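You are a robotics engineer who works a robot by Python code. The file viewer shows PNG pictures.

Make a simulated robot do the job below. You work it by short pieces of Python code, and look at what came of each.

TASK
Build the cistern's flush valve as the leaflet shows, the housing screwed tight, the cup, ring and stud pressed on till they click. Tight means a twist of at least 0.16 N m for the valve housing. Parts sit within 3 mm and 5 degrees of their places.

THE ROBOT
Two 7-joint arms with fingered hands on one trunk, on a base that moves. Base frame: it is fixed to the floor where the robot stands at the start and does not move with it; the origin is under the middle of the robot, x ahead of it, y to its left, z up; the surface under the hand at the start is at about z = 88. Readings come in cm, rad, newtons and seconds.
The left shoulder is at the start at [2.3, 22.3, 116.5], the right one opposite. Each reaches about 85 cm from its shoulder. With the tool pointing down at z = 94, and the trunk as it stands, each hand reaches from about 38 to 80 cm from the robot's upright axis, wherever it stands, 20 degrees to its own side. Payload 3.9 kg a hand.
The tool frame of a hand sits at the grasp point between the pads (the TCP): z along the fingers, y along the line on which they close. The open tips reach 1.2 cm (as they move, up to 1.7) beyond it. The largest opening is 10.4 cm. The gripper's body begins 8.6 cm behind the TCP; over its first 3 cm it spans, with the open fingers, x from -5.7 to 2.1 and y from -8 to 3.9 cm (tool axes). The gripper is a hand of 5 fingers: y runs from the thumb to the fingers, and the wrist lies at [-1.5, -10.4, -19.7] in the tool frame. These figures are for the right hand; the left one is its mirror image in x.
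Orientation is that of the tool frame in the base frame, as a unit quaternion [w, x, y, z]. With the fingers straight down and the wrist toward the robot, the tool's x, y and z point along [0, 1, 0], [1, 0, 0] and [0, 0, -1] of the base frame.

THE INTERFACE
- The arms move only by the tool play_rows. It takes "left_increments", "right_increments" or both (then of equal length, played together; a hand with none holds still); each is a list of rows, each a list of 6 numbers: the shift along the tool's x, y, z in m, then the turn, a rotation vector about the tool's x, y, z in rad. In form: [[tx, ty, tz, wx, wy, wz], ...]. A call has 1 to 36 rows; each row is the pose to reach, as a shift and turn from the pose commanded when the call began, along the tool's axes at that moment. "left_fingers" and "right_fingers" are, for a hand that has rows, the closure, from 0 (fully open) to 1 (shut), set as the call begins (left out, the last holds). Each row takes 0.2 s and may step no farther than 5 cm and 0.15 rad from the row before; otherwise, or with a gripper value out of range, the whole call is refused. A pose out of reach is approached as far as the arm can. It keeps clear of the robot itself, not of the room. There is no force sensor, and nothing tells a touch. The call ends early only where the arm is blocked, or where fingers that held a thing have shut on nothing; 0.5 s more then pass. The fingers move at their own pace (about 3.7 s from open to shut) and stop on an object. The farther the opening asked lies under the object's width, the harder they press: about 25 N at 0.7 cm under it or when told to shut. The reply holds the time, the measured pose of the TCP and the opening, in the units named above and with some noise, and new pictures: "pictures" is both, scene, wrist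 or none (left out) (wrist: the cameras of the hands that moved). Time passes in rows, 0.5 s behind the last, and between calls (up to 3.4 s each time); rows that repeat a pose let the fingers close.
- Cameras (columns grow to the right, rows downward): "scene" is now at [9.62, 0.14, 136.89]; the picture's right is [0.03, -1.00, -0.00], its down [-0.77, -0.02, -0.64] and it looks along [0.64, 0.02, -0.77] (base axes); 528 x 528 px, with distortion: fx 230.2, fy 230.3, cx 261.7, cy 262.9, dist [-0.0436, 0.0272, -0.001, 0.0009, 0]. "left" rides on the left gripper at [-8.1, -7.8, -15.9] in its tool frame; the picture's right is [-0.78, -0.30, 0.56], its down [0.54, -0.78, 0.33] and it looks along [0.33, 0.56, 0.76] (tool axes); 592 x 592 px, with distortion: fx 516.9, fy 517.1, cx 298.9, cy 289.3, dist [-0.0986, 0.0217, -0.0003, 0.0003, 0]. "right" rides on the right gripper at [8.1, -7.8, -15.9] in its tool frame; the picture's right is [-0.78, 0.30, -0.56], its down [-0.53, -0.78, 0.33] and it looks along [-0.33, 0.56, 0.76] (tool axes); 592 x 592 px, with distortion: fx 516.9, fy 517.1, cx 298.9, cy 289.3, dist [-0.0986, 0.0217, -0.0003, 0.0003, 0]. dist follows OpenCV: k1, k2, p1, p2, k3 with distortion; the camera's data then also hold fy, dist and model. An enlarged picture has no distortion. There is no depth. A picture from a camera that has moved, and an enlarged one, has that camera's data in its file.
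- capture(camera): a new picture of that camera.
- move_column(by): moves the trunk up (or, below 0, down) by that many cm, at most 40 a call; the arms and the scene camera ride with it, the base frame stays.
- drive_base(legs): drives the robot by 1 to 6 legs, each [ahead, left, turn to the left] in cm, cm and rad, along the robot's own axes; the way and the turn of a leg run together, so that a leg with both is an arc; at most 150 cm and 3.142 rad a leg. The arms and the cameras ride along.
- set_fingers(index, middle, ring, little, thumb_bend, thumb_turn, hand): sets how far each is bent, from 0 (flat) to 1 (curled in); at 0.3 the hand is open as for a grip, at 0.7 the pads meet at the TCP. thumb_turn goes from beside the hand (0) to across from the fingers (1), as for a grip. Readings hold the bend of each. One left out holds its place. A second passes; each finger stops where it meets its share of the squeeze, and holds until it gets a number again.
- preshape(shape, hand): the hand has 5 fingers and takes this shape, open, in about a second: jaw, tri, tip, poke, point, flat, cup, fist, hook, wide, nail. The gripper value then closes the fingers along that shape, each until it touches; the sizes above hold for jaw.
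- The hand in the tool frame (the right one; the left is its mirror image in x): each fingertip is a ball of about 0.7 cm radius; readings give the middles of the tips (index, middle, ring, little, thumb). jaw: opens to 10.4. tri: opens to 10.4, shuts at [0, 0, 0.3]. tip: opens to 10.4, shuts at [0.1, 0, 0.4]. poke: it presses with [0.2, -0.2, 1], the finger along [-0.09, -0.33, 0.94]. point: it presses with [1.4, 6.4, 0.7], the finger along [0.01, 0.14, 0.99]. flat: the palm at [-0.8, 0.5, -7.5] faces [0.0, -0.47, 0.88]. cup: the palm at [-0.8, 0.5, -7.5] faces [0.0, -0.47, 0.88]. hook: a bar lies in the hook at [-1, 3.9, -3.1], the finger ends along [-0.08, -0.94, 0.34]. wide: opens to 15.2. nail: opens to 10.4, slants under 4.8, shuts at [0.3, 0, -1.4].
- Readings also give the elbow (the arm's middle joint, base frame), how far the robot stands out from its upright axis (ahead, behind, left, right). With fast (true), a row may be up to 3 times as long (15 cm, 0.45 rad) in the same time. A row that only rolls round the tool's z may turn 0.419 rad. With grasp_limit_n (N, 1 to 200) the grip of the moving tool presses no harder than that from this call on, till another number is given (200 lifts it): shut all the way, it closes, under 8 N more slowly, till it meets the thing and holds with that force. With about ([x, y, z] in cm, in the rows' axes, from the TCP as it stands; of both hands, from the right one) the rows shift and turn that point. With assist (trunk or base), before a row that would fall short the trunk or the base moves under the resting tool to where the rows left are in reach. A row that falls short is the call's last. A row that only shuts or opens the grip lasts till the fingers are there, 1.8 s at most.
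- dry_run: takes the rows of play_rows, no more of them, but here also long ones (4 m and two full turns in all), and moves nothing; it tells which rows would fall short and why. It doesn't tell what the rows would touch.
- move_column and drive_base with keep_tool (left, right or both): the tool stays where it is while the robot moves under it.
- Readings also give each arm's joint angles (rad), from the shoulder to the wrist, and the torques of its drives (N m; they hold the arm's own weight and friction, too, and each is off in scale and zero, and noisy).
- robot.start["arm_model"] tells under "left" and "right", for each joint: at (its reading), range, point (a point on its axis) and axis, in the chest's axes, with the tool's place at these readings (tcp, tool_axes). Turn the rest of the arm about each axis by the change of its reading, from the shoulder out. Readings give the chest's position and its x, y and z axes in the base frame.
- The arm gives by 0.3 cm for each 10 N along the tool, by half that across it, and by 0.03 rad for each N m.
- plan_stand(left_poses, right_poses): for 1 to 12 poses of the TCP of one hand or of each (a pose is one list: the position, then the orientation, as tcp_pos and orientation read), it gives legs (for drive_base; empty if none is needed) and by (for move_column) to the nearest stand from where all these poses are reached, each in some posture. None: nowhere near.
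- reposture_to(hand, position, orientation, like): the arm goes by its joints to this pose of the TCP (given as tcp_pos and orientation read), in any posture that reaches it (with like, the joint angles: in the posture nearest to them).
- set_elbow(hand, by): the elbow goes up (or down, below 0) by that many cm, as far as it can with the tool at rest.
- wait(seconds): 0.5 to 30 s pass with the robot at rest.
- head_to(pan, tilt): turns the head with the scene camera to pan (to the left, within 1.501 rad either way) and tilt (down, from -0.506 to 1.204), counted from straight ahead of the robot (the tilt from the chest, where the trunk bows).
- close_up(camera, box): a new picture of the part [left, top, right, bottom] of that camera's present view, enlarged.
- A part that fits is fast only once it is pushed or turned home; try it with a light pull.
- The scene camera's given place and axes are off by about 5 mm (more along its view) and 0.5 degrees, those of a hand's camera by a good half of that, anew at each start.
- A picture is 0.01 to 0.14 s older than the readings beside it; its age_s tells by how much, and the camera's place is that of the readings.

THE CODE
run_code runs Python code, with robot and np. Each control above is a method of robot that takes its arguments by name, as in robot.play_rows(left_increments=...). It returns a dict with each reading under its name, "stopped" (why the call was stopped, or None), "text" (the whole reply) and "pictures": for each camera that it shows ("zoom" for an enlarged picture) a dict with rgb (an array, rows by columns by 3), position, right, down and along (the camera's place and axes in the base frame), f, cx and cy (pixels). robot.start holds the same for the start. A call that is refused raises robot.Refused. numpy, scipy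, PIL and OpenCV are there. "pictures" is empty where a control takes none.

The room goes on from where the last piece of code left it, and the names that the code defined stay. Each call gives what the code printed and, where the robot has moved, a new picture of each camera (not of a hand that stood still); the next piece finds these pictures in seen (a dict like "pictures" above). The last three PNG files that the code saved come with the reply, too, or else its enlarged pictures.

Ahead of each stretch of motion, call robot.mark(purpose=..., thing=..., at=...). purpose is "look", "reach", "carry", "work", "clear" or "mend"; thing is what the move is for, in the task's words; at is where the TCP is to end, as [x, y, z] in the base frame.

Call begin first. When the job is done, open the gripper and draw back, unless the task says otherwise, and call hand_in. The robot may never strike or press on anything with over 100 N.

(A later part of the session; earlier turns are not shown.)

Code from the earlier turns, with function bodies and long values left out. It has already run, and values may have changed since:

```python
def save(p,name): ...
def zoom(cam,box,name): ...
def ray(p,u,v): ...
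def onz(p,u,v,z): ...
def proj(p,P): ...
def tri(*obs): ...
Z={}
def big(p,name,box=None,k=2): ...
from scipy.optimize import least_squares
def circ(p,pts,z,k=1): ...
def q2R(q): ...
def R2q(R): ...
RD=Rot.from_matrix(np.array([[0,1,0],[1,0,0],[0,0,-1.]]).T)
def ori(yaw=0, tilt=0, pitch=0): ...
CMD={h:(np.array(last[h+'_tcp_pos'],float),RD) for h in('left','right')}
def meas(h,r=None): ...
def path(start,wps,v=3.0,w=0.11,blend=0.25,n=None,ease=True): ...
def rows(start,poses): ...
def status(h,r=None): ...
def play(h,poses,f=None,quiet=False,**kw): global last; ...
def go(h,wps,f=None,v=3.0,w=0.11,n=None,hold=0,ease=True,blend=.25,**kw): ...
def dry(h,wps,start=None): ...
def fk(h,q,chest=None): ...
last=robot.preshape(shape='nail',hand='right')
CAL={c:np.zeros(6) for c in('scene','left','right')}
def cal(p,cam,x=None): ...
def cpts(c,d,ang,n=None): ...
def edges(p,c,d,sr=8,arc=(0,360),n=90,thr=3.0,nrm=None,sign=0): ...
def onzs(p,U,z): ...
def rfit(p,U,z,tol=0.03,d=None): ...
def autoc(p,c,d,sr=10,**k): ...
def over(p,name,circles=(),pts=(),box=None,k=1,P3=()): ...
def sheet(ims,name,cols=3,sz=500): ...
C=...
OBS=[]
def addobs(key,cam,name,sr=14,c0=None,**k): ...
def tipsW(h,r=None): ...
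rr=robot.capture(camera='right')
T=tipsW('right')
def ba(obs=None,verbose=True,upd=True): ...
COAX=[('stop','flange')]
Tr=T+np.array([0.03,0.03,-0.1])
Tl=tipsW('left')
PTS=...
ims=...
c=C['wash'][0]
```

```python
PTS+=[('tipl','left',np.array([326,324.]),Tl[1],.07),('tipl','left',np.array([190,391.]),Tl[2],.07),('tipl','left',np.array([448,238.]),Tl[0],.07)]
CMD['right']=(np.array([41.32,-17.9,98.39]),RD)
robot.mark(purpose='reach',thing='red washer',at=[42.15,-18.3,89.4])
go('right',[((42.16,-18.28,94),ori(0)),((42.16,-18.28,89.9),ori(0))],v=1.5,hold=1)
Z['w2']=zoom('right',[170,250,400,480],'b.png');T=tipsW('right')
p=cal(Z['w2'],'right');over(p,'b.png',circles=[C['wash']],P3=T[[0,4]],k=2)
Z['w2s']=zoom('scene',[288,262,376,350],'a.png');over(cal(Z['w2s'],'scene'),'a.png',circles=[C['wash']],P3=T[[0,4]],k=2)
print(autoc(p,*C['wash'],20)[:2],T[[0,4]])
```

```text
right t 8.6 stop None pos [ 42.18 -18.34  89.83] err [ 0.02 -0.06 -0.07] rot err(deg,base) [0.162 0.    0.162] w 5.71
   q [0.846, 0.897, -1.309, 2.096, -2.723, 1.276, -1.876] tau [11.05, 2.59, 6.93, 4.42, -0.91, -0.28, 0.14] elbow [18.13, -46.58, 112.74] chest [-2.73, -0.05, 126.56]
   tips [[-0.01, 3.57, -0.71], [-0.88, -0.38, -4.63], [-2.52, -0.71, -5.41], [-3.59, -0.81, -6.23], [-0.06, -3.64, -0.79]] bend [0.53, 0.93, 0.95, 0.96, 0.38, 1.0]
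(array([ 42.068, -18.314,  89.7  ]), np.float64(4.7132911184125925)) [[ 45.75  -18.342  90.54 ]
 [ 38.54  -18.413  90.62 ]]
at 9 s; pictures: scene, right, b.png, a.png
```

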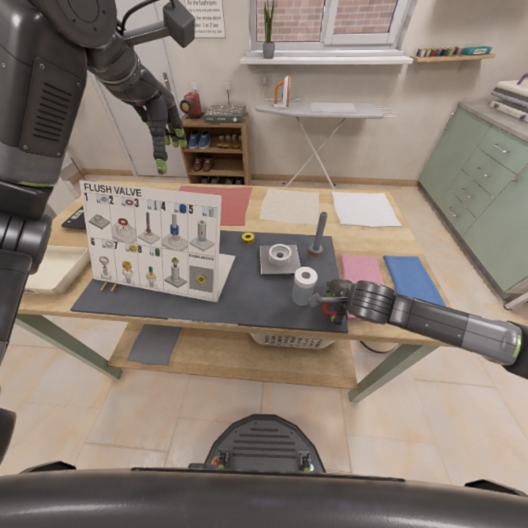

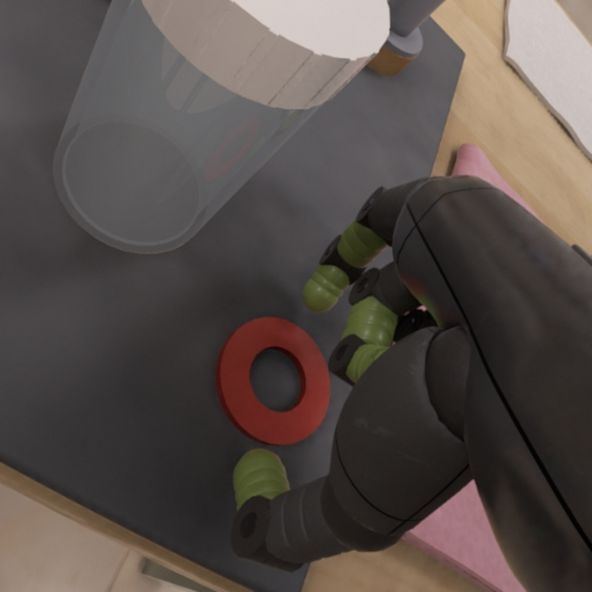

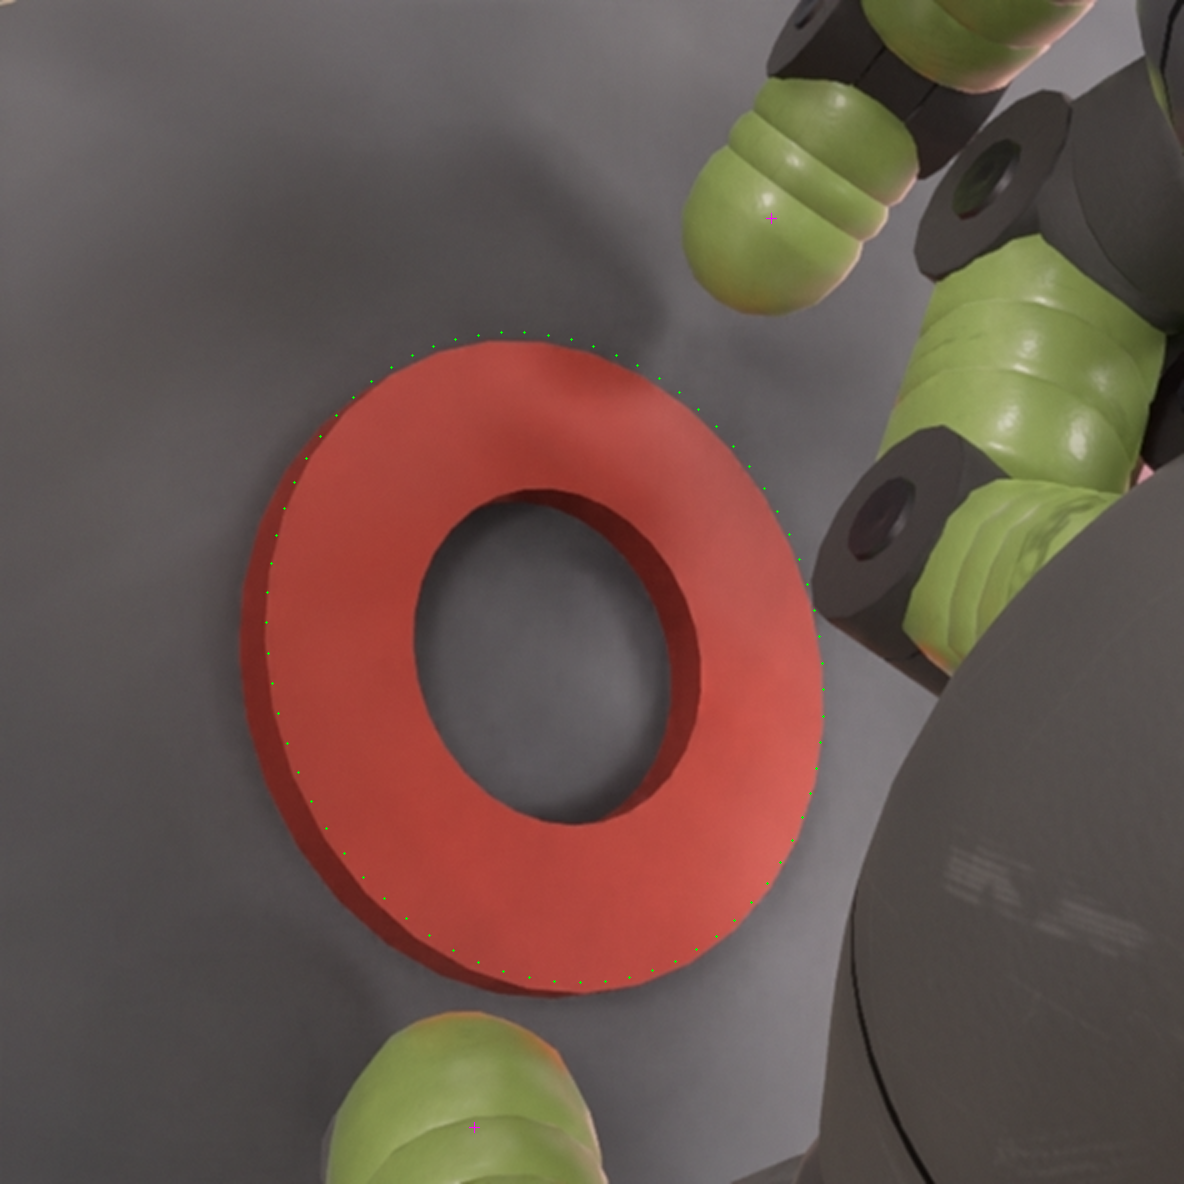

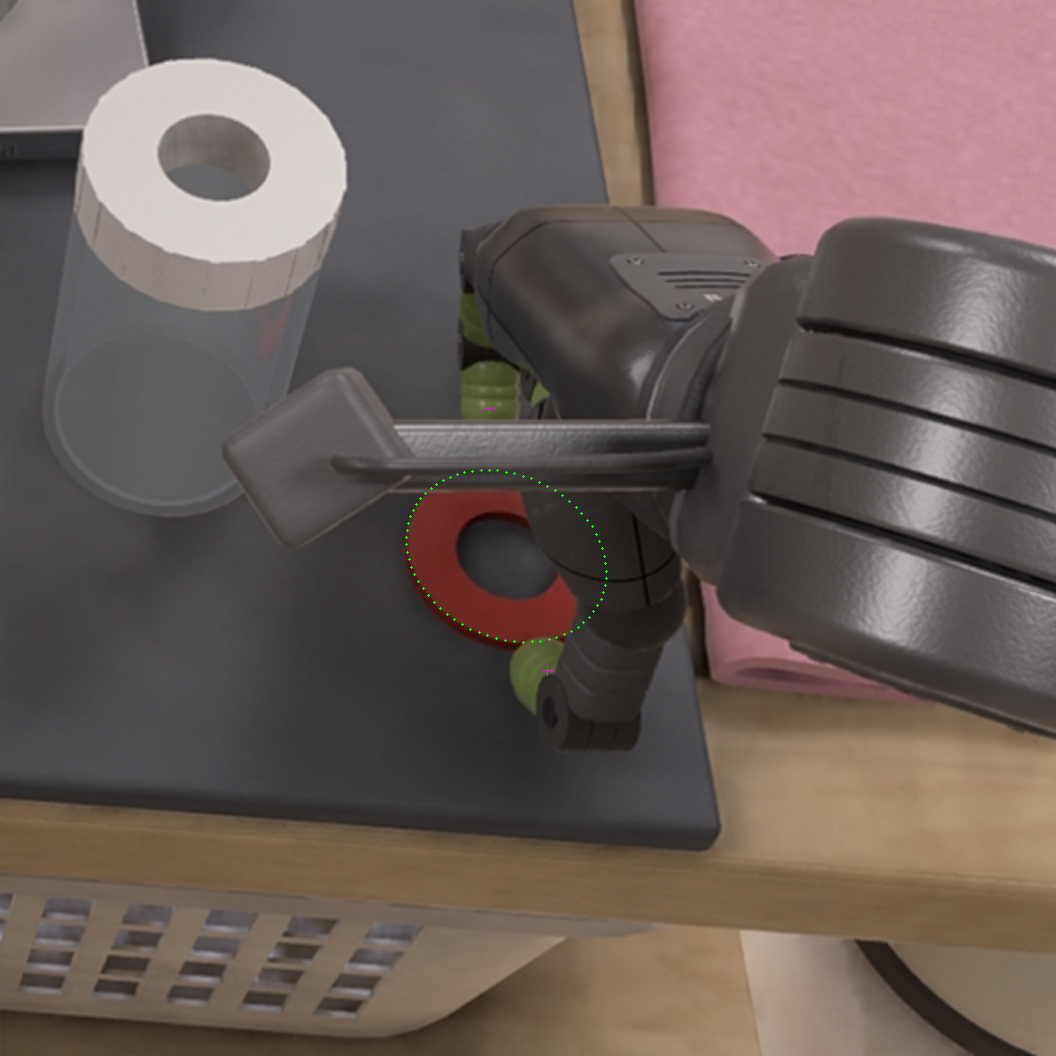

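```python
addobs('w2','right','wash',20)
go('right',[((42.1,-18.22,89.2),ori(0))],f=0.5,n=3,hold=1,grasp_limit_n=5)
def look(box=[170,250,400,480],circles=(),name='b.png',h='right',k=2,key='tmp'):
    Z[key]=robot.close_up(camera=h,box=box)['pictures']['zoom'];p=cal(Z[key],h)
    over(p,name,circles=circles,P3=tipsW('right' if h=='scene' else h)[[0,4]],k=k);return p
p=look(circles=[C['wash']])
```

```text
w2 wash [ 42.068 -18.314  89.7  ] 4.713 90
right t 9.9 stop None pos [ 42.09 -18.33  89.21] err [-0.01 -0.11  0.01] rot err(deg,base) [0.    0.    0.081] w 5.33
   q [0.836, 0.892, -1.314, 2.084, -2.738, 1.265, -1.871] tau [10.86, 2.19, 6.9, 4.85, -0.94, -0.19, 0.13] elbow [17.7, -46.33, 112.07] chest [-2.73, -0.05, 126.56]
   tips [[-0.01, 3.08, -0.95], [-0.76, -0.41, -4.95], [-2.46, -0.71, -5.66], [-3.59, -0.76, -6.36], [0.0, -3.27, -1.15]] bend [0.58, 0.94, 0.96, 0.97, 0.38, 1.0]
at 10 s; pictures: scene, right, b.png
```

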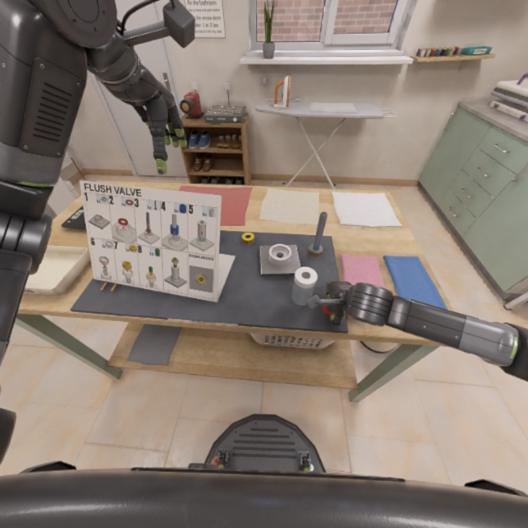

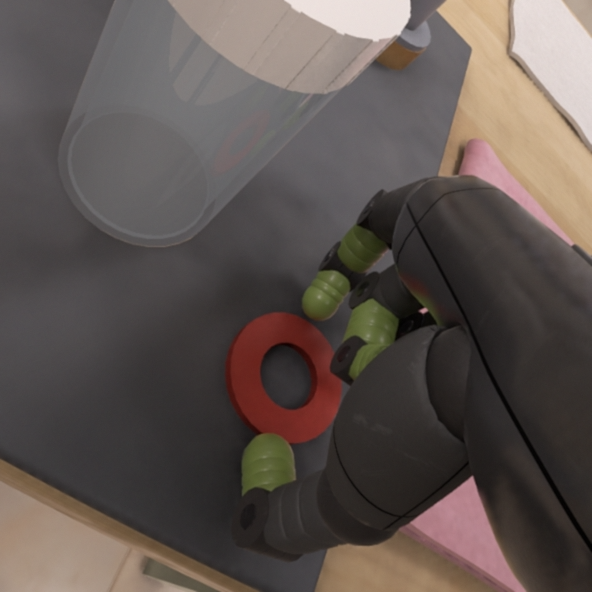

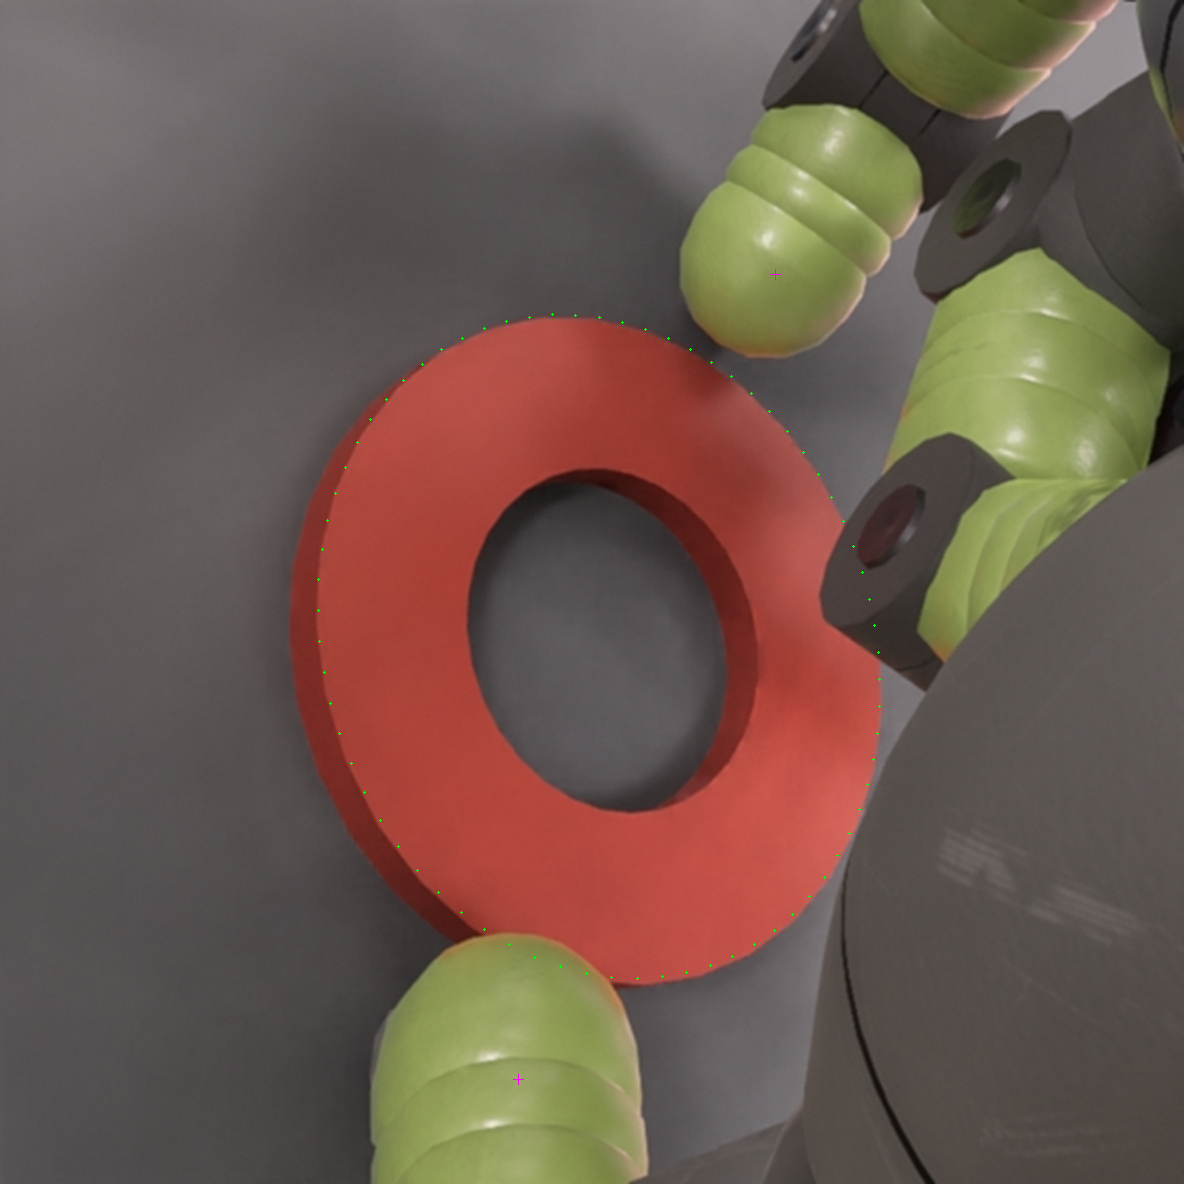

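```python
go('right',[((42.12,-18.2,88.65),ori(0))],n=2)
p=look(circles=[C['wash']])
```

```text
right t 10.9 stop None pos [ 42.11 -18.33  88.88] err [-0.01 -0.13  0.23] rot err(deg,base) [ 0.162 -0.162  0.081] w 5.19
   q [0.829, 0.888, -1.318, 2.075, -2.749, 1.257, -1.868] tau [9.86, 2.62, 5.6, 3.88, -0.41, -0.47, 0.06] elbow [17.63, -46.51, 112.45] chest [-2.89, -0.0, 126.54]
   tips [[0.05, 3.34, -1.05], [-0.86, -0.4, -4.63], [-2.46, -0.67, -5.55], [-3.67, -0.74, -6.22], [-0.03, -3.38, -1.23]] bend [0.57, 0.93, 0.95, 0.96, 0.38, 1.0]
at 11 s; pictures: scene, right, b.png
```

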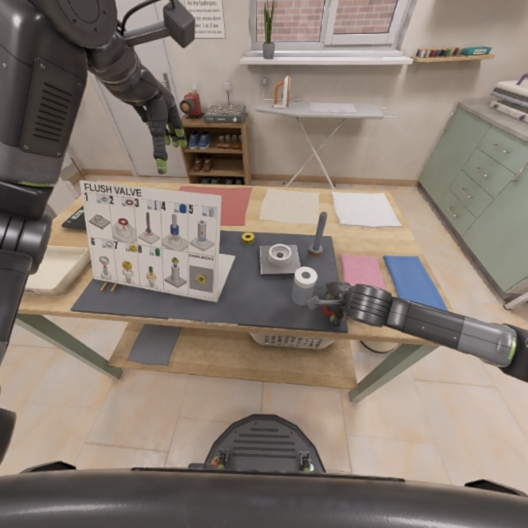

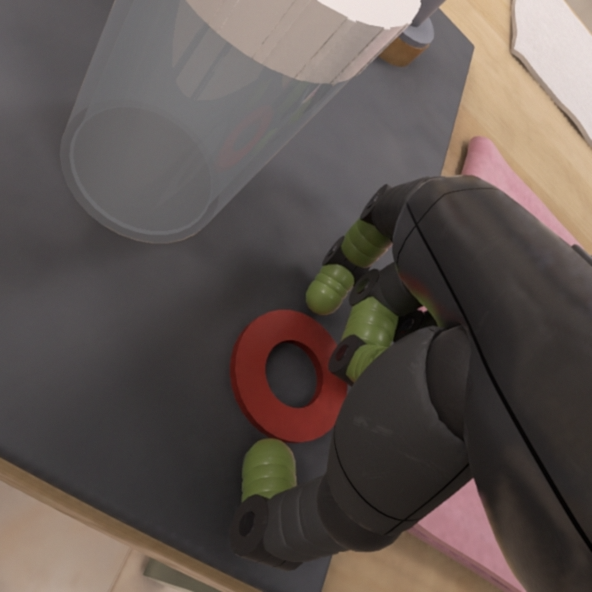

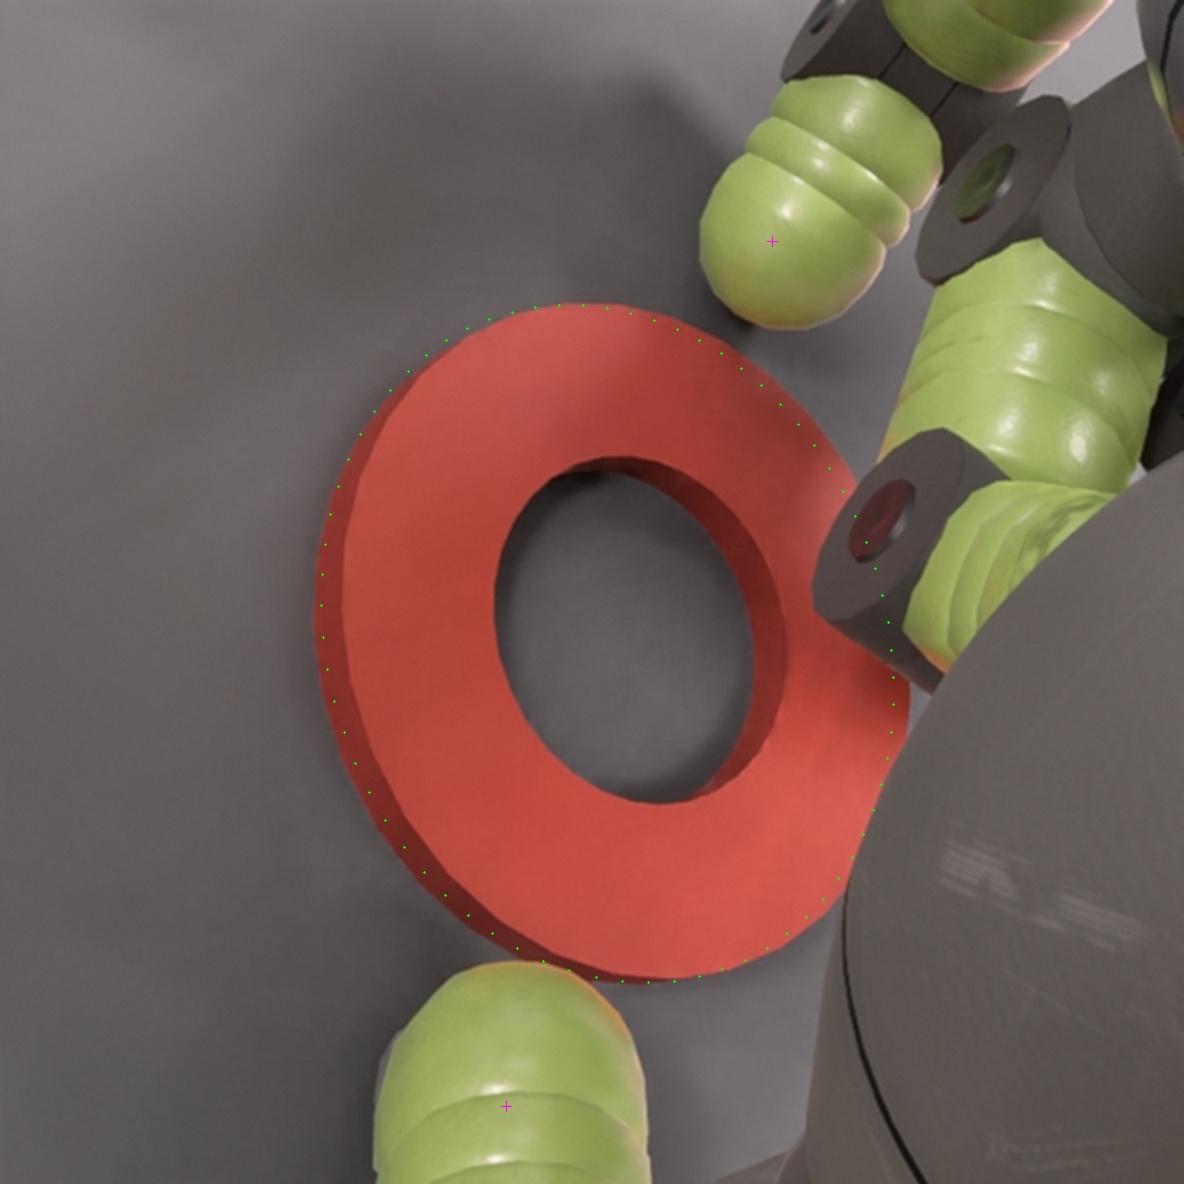

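```python
def stay(h,f=None,n=1,**kw): return play(h,[CMD[h]]*n,f,**kw)
stay('right',1.0,4,grasp_limit_n=5)
p=look(circles=[C['wash']],name='a.png')
if 3.8<last['right_width']<5.1:
    robot.mark(purpose='carry',thing='red washer',at=[60.4,-4.15,94])
    go('right',[((42.12,-18.2,91.8),ori(0))],n=4,ease=False)
    p=look(circles=[C['wash']])
```

```text
right t 12.5 stop None pos [ 42.13 -18.21  88.68] err [ 0.01 -0.01  0.03] rot err(deg,base) [ 0.081 -0.081  0.081] w 4.14
   q [0.827, 0.89, -1.319, 2.075, -2.752, 1.255, -1.868] tau [10.75, 3.09, 6.6, 4.05, -0.74, -0.18, 0.07] elbow [17.73, -46.28, 112.04] chest [-2.86, -0.13, 126.62]
   tips [[0.14, 2.85, -1.41], [-0.86, -0.37, -5.55], [-2.49, -0.7, -6.28], [-3.66, -0.73, -6.8], [0.14, -2.89, -1.51]] bend [0.64, 0.98, 1.0, 1.0, 0.42, 1.0]
right t 13.8 stop None pos [ 42.05 -18.39  91.7 ] err [-0.07 -0.19 -0.1 ] rot err(deg,base) [ 0.081 -0.081  0.081] w 4.12
   q [0.876, 0.906, -1.292, 2.133, -2.683, 1.316, -1.883] tau [11.84, 2.14, 7.03, 3.92, -0.81, -0.23, 0.15] elbow [17.88, -47.09, 113.44] chest [-2.83, -0.14, 126.62]
   tips [[0.14, 2.85, -1.41], [-0.89, -0.31, -5.73], [-2.56, -0.52, -6.36], [-3.72, -0.68, -6.9], [0.08, -2.8, -1.45]] bend [0.64, 1.0, 1.0, 1.0, 0.42, 1.0]
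at 14 s; pictures: scene, right, a.png, b.png
```

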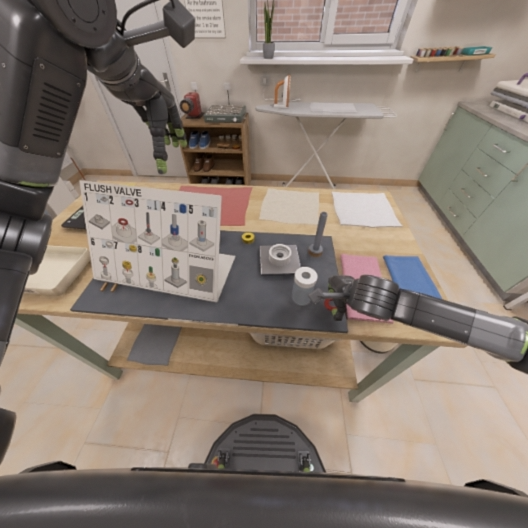

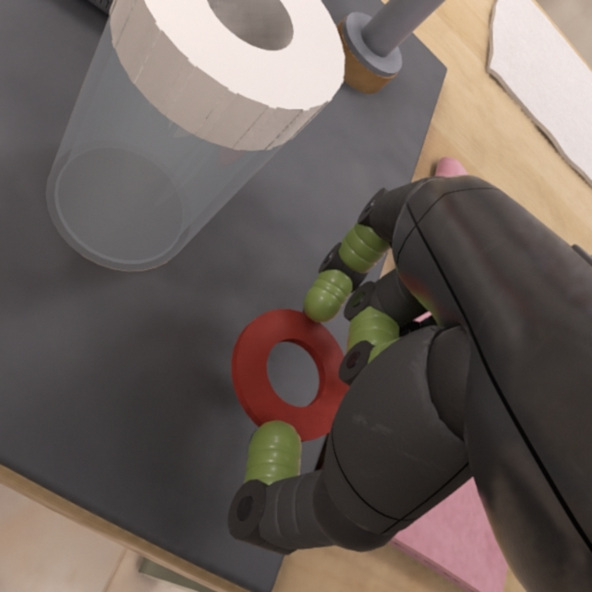

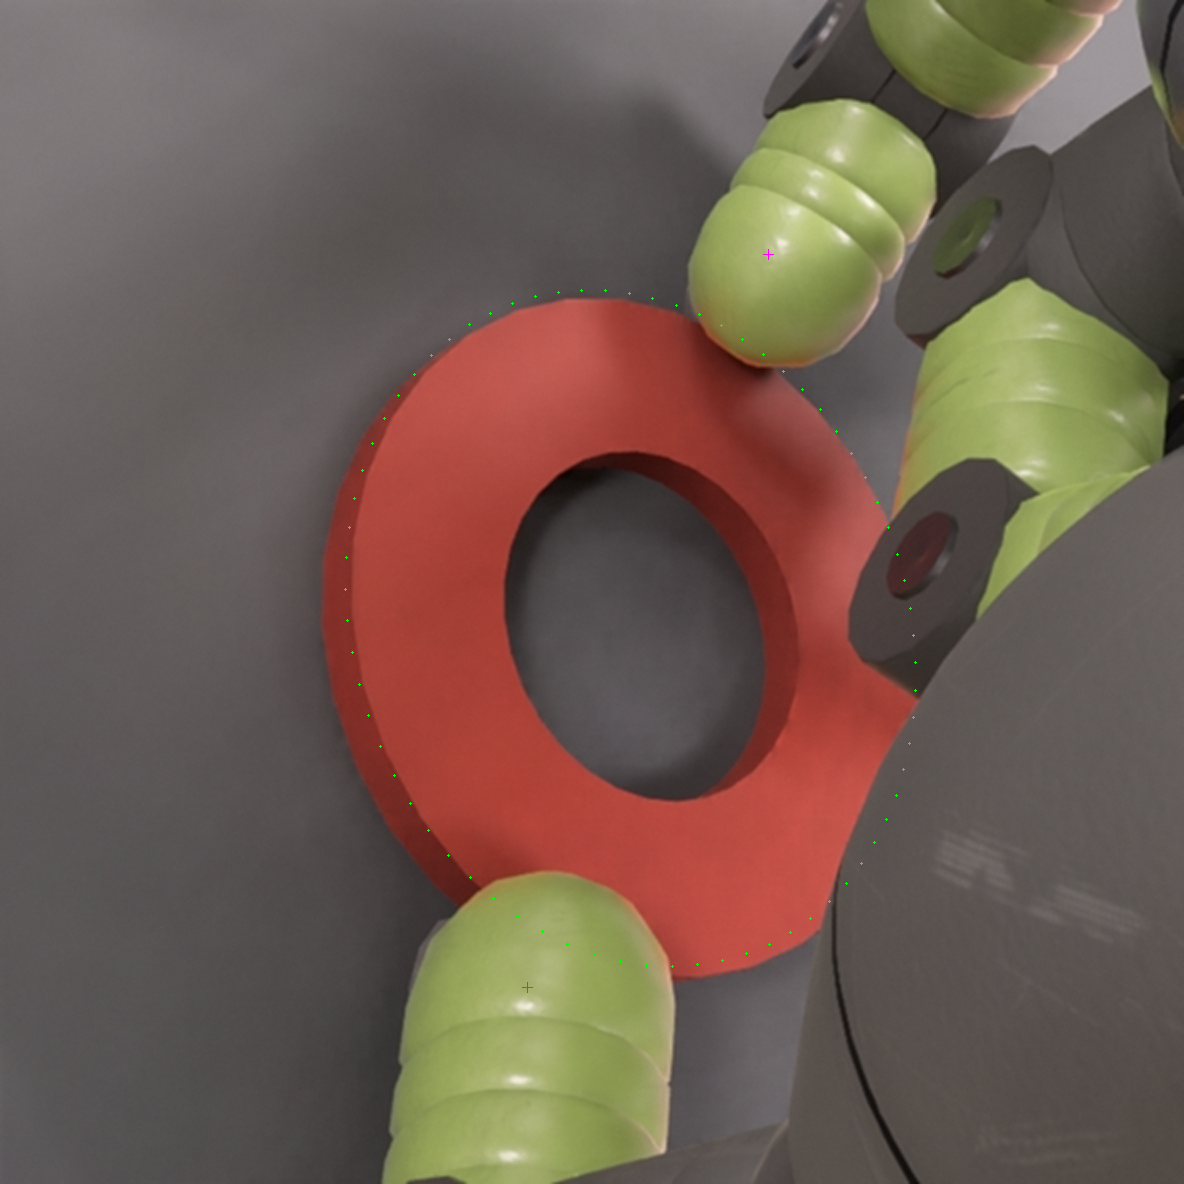

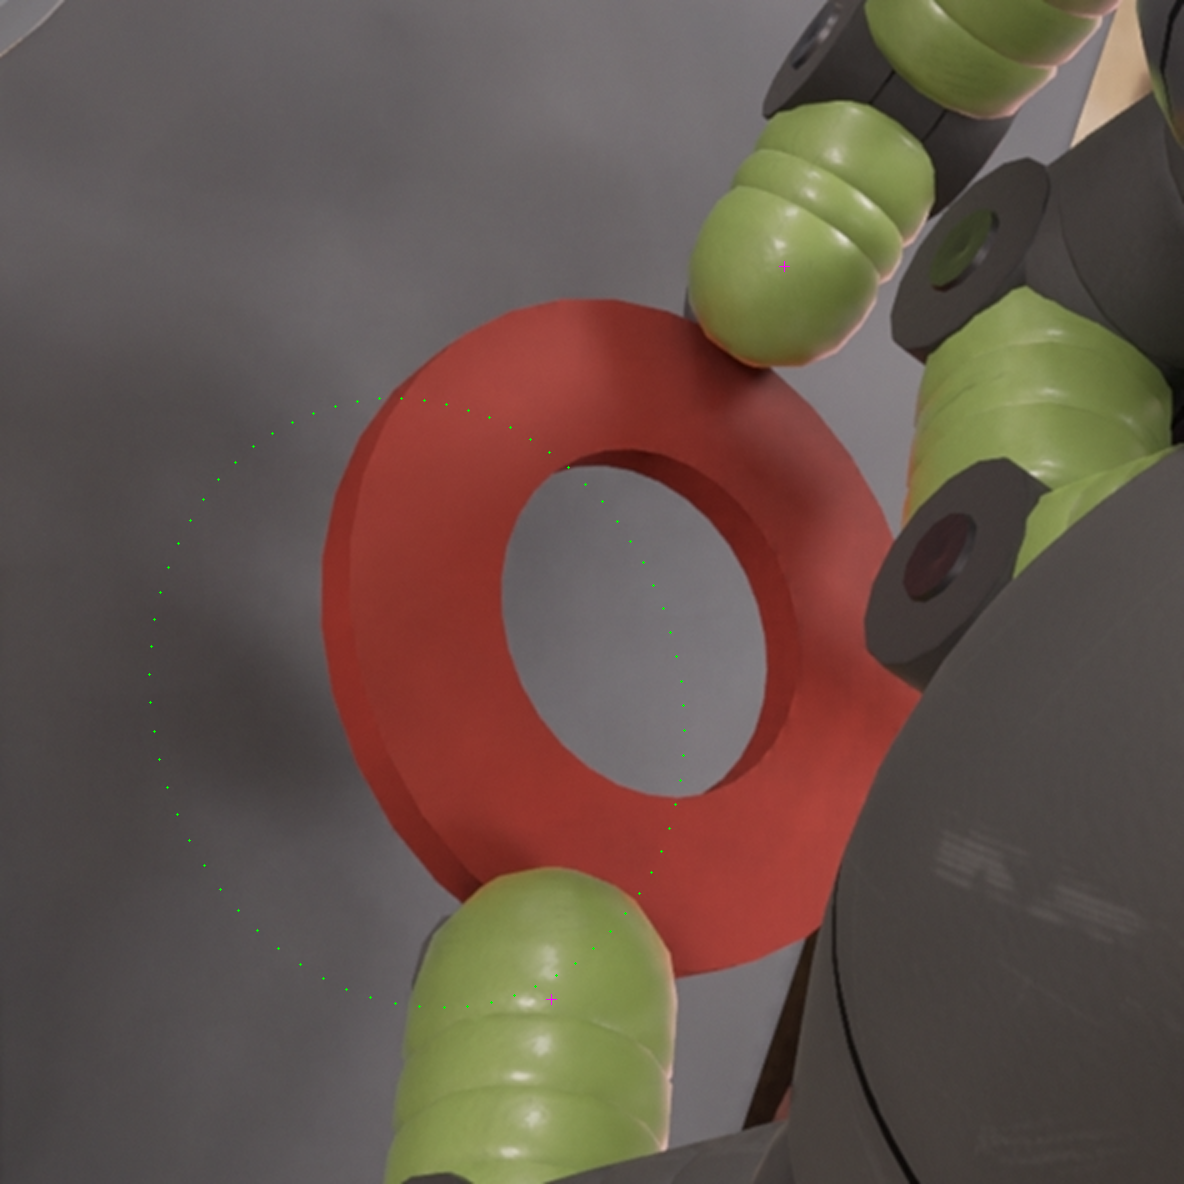

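```python
def tcam(p,h='right'):
    m=1 if h=='right' else -1
    q=dict(p);q['position']=np.array([8.1*m,-7.8,-15.9]);q['right']=np.array([-0.777,0.298*m,-0.555*m]);q['down']=np.array([-0.535*m,-0.776,0.333]);q['along']=np.array([-0.333*m,0.555,0.762])
    return cal(q,h)
def wcam(p,h='right',pose=None):
    q=tcam(p,h);P,R=pose or meas(h)
    q['position']=P+R.apply(q['position'])
    for k in('right','down','along'):q[k]=R.apply(q[k])
    return q
pt=tcam(Z['tmp']);print(autoc(pt,[-.1,-.1,-1.02],4.717,10)[:2])
go('right',[((42.1,-18.4,103.5),ori(0)),((56,-7.5,103.5),ori(25)),((60.4,-4.05,97.5),ori(30))],v=2.5,blend=.35,hold=1)
p=look(box=[70,240,400,570],circles=[C['boss']],key='bo1')
p=look(box=[236,205,324,293],circles=[C['boss']],h='scene',name='a.png',key='bo1s')
```

```text
(array([ 0.063, -0.015, -1.02 ]), np.float64(4.706354769310537))
right t 19.0 stop None pos [60.3  -4.12 97.4 ] err [-0.1  -0.07 -0.1 ] rot err(deg,base) [-0.156 -0.042 -0.101] w 4.13
   q [1.208, 0.363, -1.258, 1.283, -2.182, 1.03, -2.754] tau [18.26, -0.78, 7.44, 3.89, -0.5, -0.65, 0.14] elbow [30.7, -32.43, 116.0] chest [-2.58, 0.01, 126.55]
   tips [[0.17, 2.78, -1.39], [-0.89, -0.31, -5.73], [-2.56, -0.52, -6.36], [-3.72, -0.68, -6.9], [0.12, -2.9, -1.57]] bend [0.64, 1.0, 1.0, 1.0, 0.42, 1.0]
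at 19 s; pictures: scene, right, b.png, a.png
```

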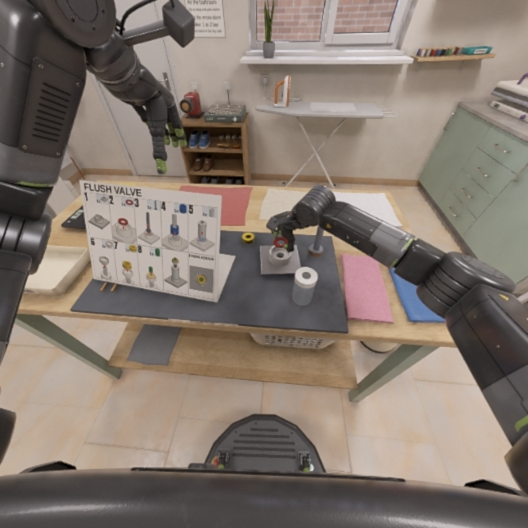

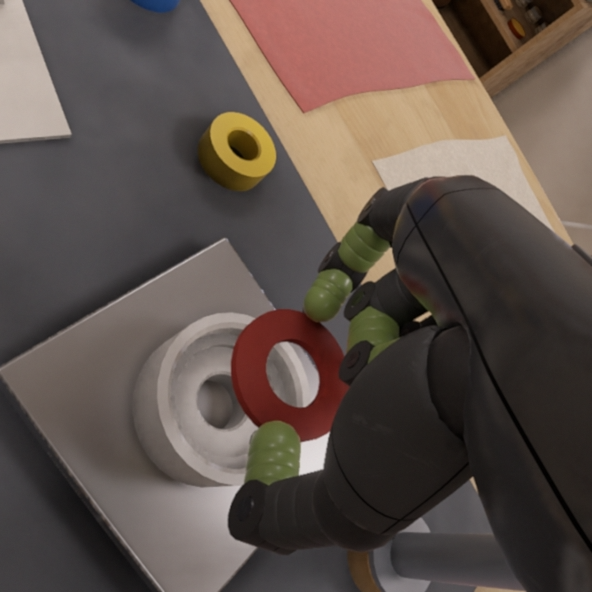

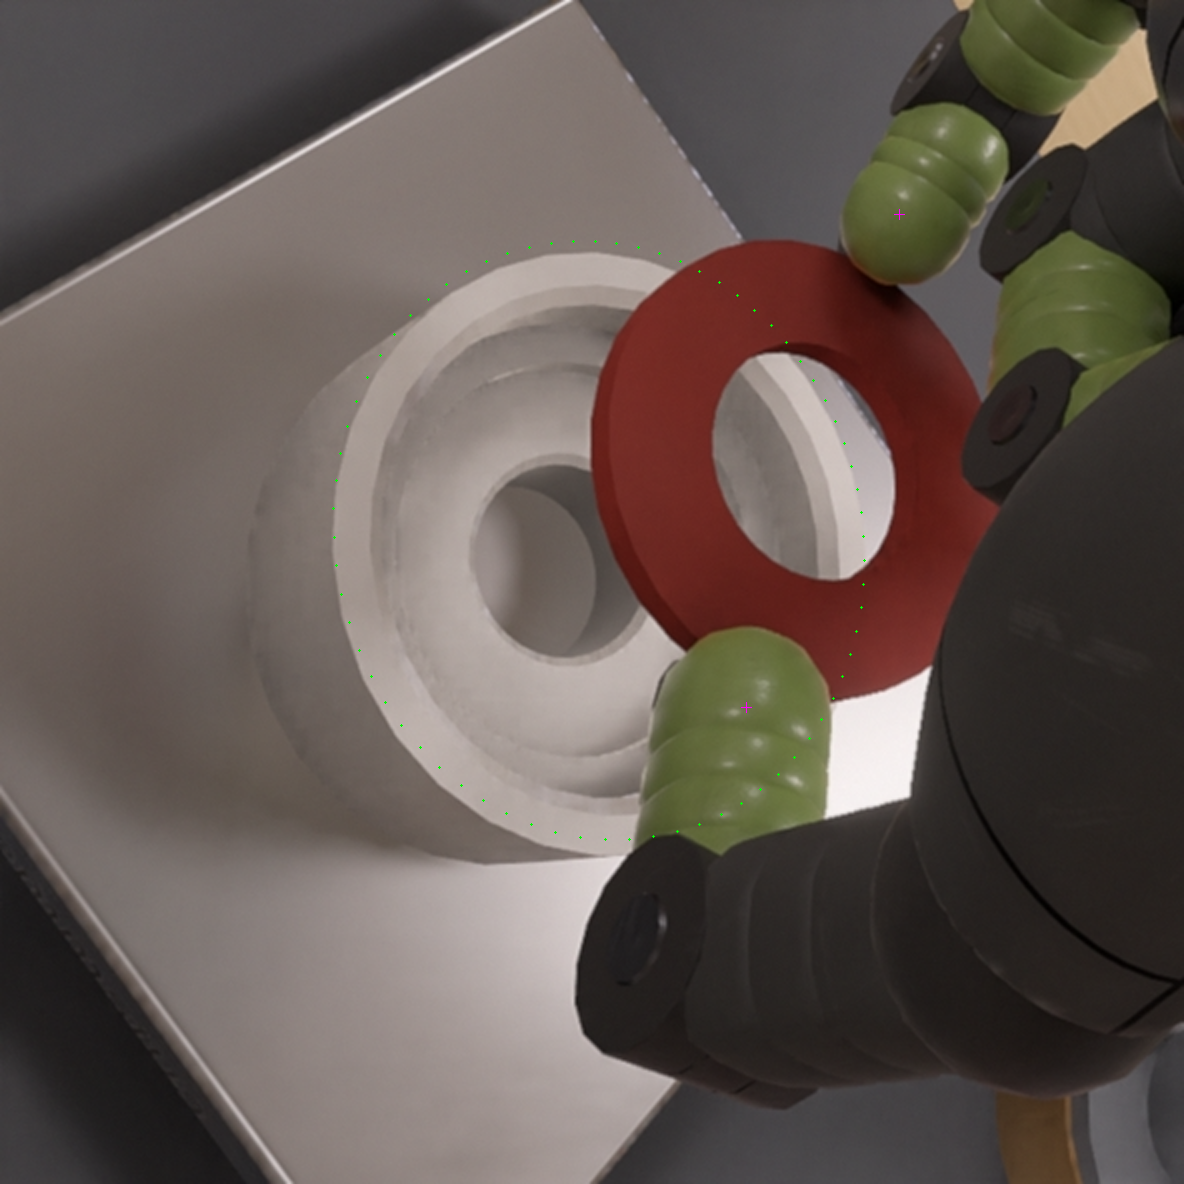

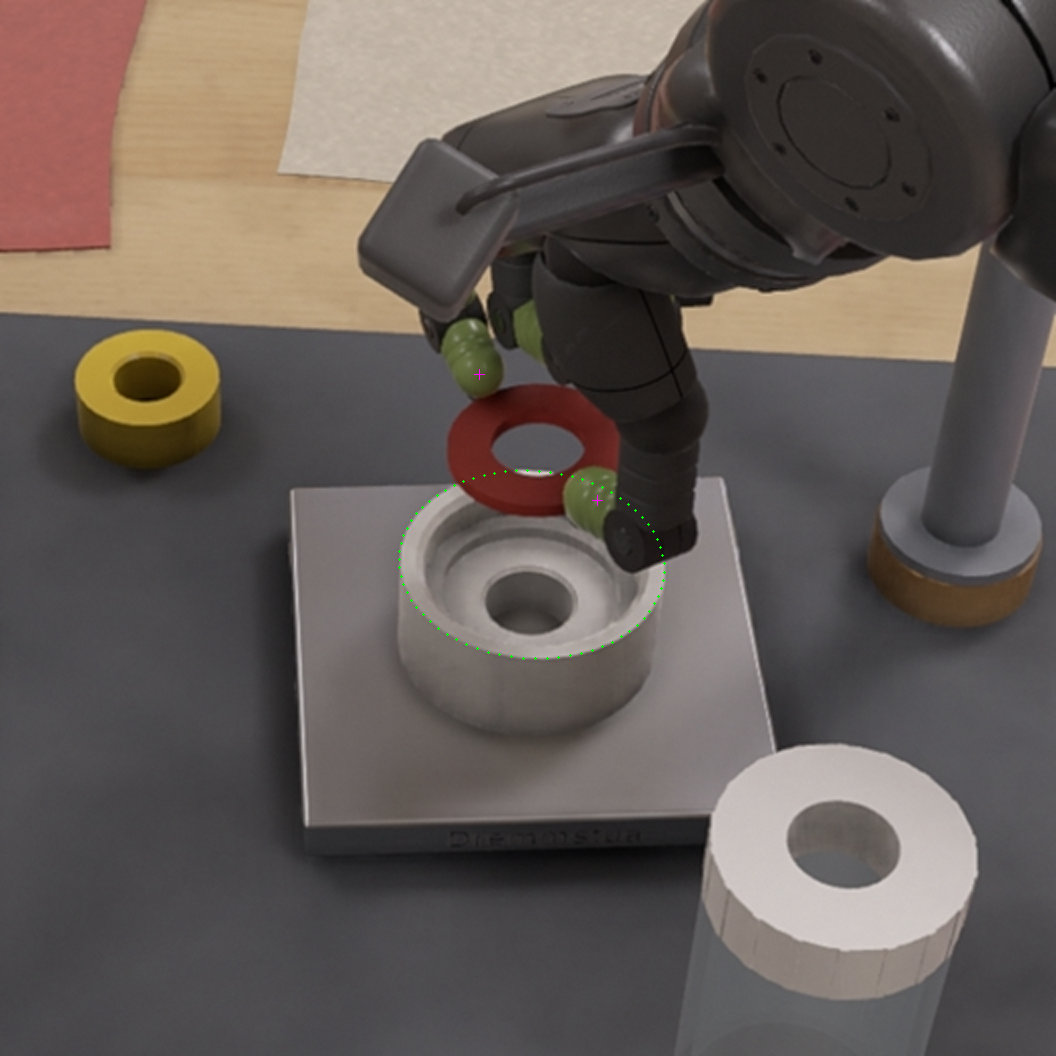

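```python
ims=[]
Z['ry1']=robot.close_up(camera='right',box=[185,100,290,205])['pictures']['zoom']
addobs('bo1','right','boss',12);addobs('ry1','right','yel',30);addobs('bo1s','scene','yel',10);addobs('bo1s','scene','flange',4);addobs('bo1s','scene','boss',4);addobs('bo1s','scene','hhole',4)
ba()
pt=tcam(Z['bo1']);P,R=meas('right')
print('boss in tool',R.inv().apply(C['boss'][0]-P),autoc(pt,R.inv().apply(C['boss'][0]-P),C['boss'][1],10)[:2])
print('washer in tool',autoc(pt,[0,0,-1.02],4.717,6)[:2])
b=C['boss'][0]
ims.append(over(cal(Z['base2'],'scene'),None,circles=[(b,6.25),(b-[0,0,1.2],5.2),(b-[0,0,1.62],4.9),(b-[0,0,1.62],2.6)],box=(170,210,360,400),k=4))
sheet(ims,'a.png',4,480)
```

```text
bo1 boss [60.307 -4.279 94.059] 7.184 63
ry1 yel [70.479  6.876 91.606] 4.308 90
bo1s yel [70.487  7.087 91.606] 4.376 90
bo1s flange [ 65.109 -16.84   91.326] 4.589 72
bo1s boss [60.412 -4.181 94.059] 7.193 63
bo1s hhole [ 46.06  -10.31   99.801] 2.48 90
scene [ 0.017  0.074  0.206 -0.321 -0.166  0.198] +- [0.135 0.099 0.074 0.096 0.12  0.082]
left [-0.138 -0.229 -0.074  0.069 -0.134  0.074] +- [0.096 0.094 0.175 0.163 0.156 0.186]
right [ 0.348  0.216  0.403 -0.124  0.265  0.149] +- [0.054 0.057 0.112 0.103 0.082 0.095]
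boss [60.404 -4.209 94.045  7.181] +- [0.101 0.054 0.127 0.02 ]
flange [ 65.147 -16.865  91.294   4.585] +- [0.119 0.07  0.129 0.015]
hhole [ 46.093 -10.328  99.773   2.479] +- [0.102 0.056 0.134 0.015]
stop [ 65.15  -16.864 105.903   1.596] +- [0.115 0.069 0.105 0.012]
wash [ 42.163 -18.345  89.661   4.718] +- [0.087 0.077 0.165 0.022]
yel [70.971  7.098 91.168  4.392] +- [0.152 0.068 0.161 0.019]
cost 19.618914173252588 451 worst pose []
boss in tool [-0.12   0.048  3.355] (array([-0.056,  0.096,  3.355]), np.float64(7.151537315905751))
washer in tool (array([ 0.047,  0.051, -1.02 ]), np.float64(4.695959769992482))
at 19 s; pictures: a.png
```

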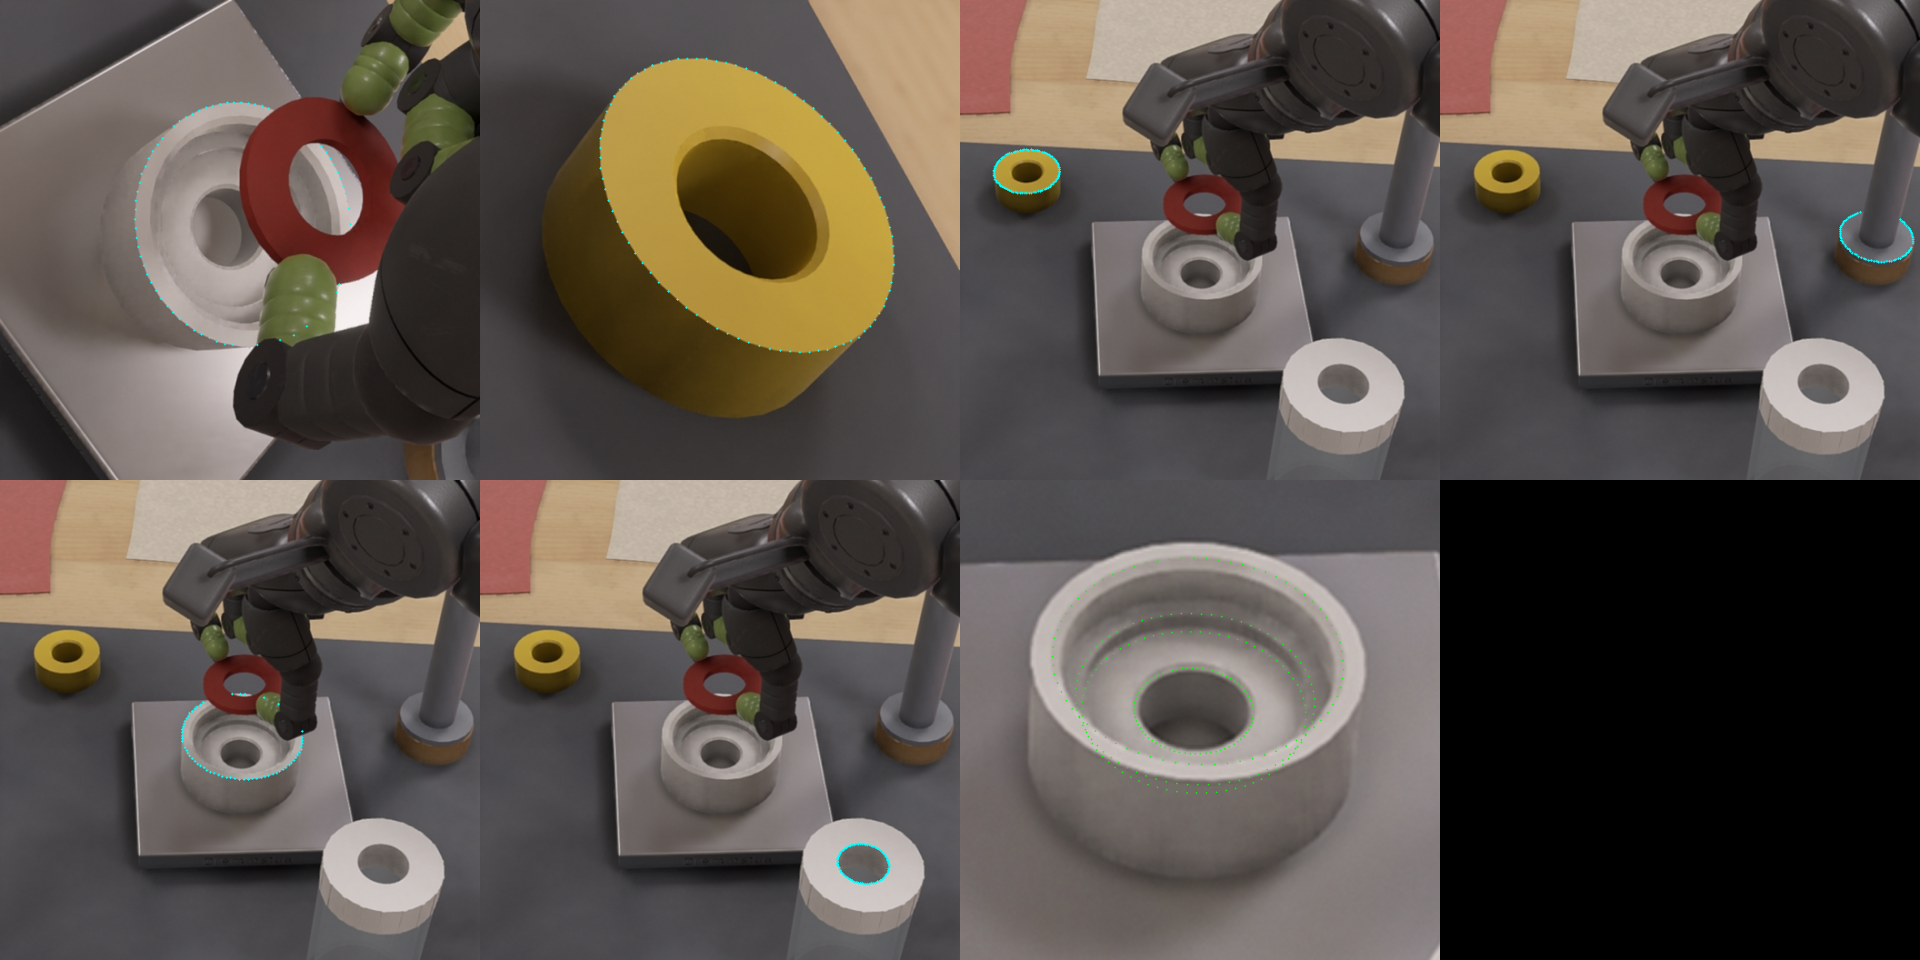

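```python
go('right',[((60.46,-4.12,93.5),ori(30))],v=1.0,hold=1)
p=look(box=[130,220,430,520],circles=[C['boss']],key='bo2')
pt=tcam(Z['bo2']);P,R=meas('right')
print('boss in tool',R.inv().apply(C['boss'][0]-P),autoc(pt,R.inv().apply(C['boss'][0]-P),C['boss'][1],10)[:2])
print('washer in tool',autoc(pt,[0,0,-1.02],4.717,6)[:2])
p=look(box=[236,205,324,293],circles=[C['boss'],(np.r_[C['boss'][0][:2],P[2]+1.0],4.72)],h='scene',name='a.png')
```

```text
right t 20.7 stop None pos [60.41 -4.15 93.34] err [-0.05 -0.03 -0.16] rot err(deg,base) [-0.256  0.015 -0.101] w 4.13
   q [1.154, 0.347, -1.285, 1.227, -2.211, 0.949, -2.766] tau [18.24, -0.6, 7.25, 4.17, -0.43, -0.79, 0.13] elbow [29.92, -31.54, 114.49] chest [-2.58, 0.01, 126.55]
   tips [[0.17, 2.78, -1.39], [-0.89, -0.31, -5.73], [-2.56, -0.52, -6.36], [-3.72, -0.68, -6.9], [0.12, -2.9, -1.57]] bend [0.64, 1.0, 1.0, 1.0, 0.42, 1.0]
boss in tool [-0.051 -0.036 -0.705] (array([ 0.043,  0.087, -0.705]), np.float64(7.154026732191397))
washer in tool (array([ 0.045,  0.058, -1.02 ]), np.float64(4.706547606256072))
at 21 s; pictures: scene, right, b.png, a.png
```

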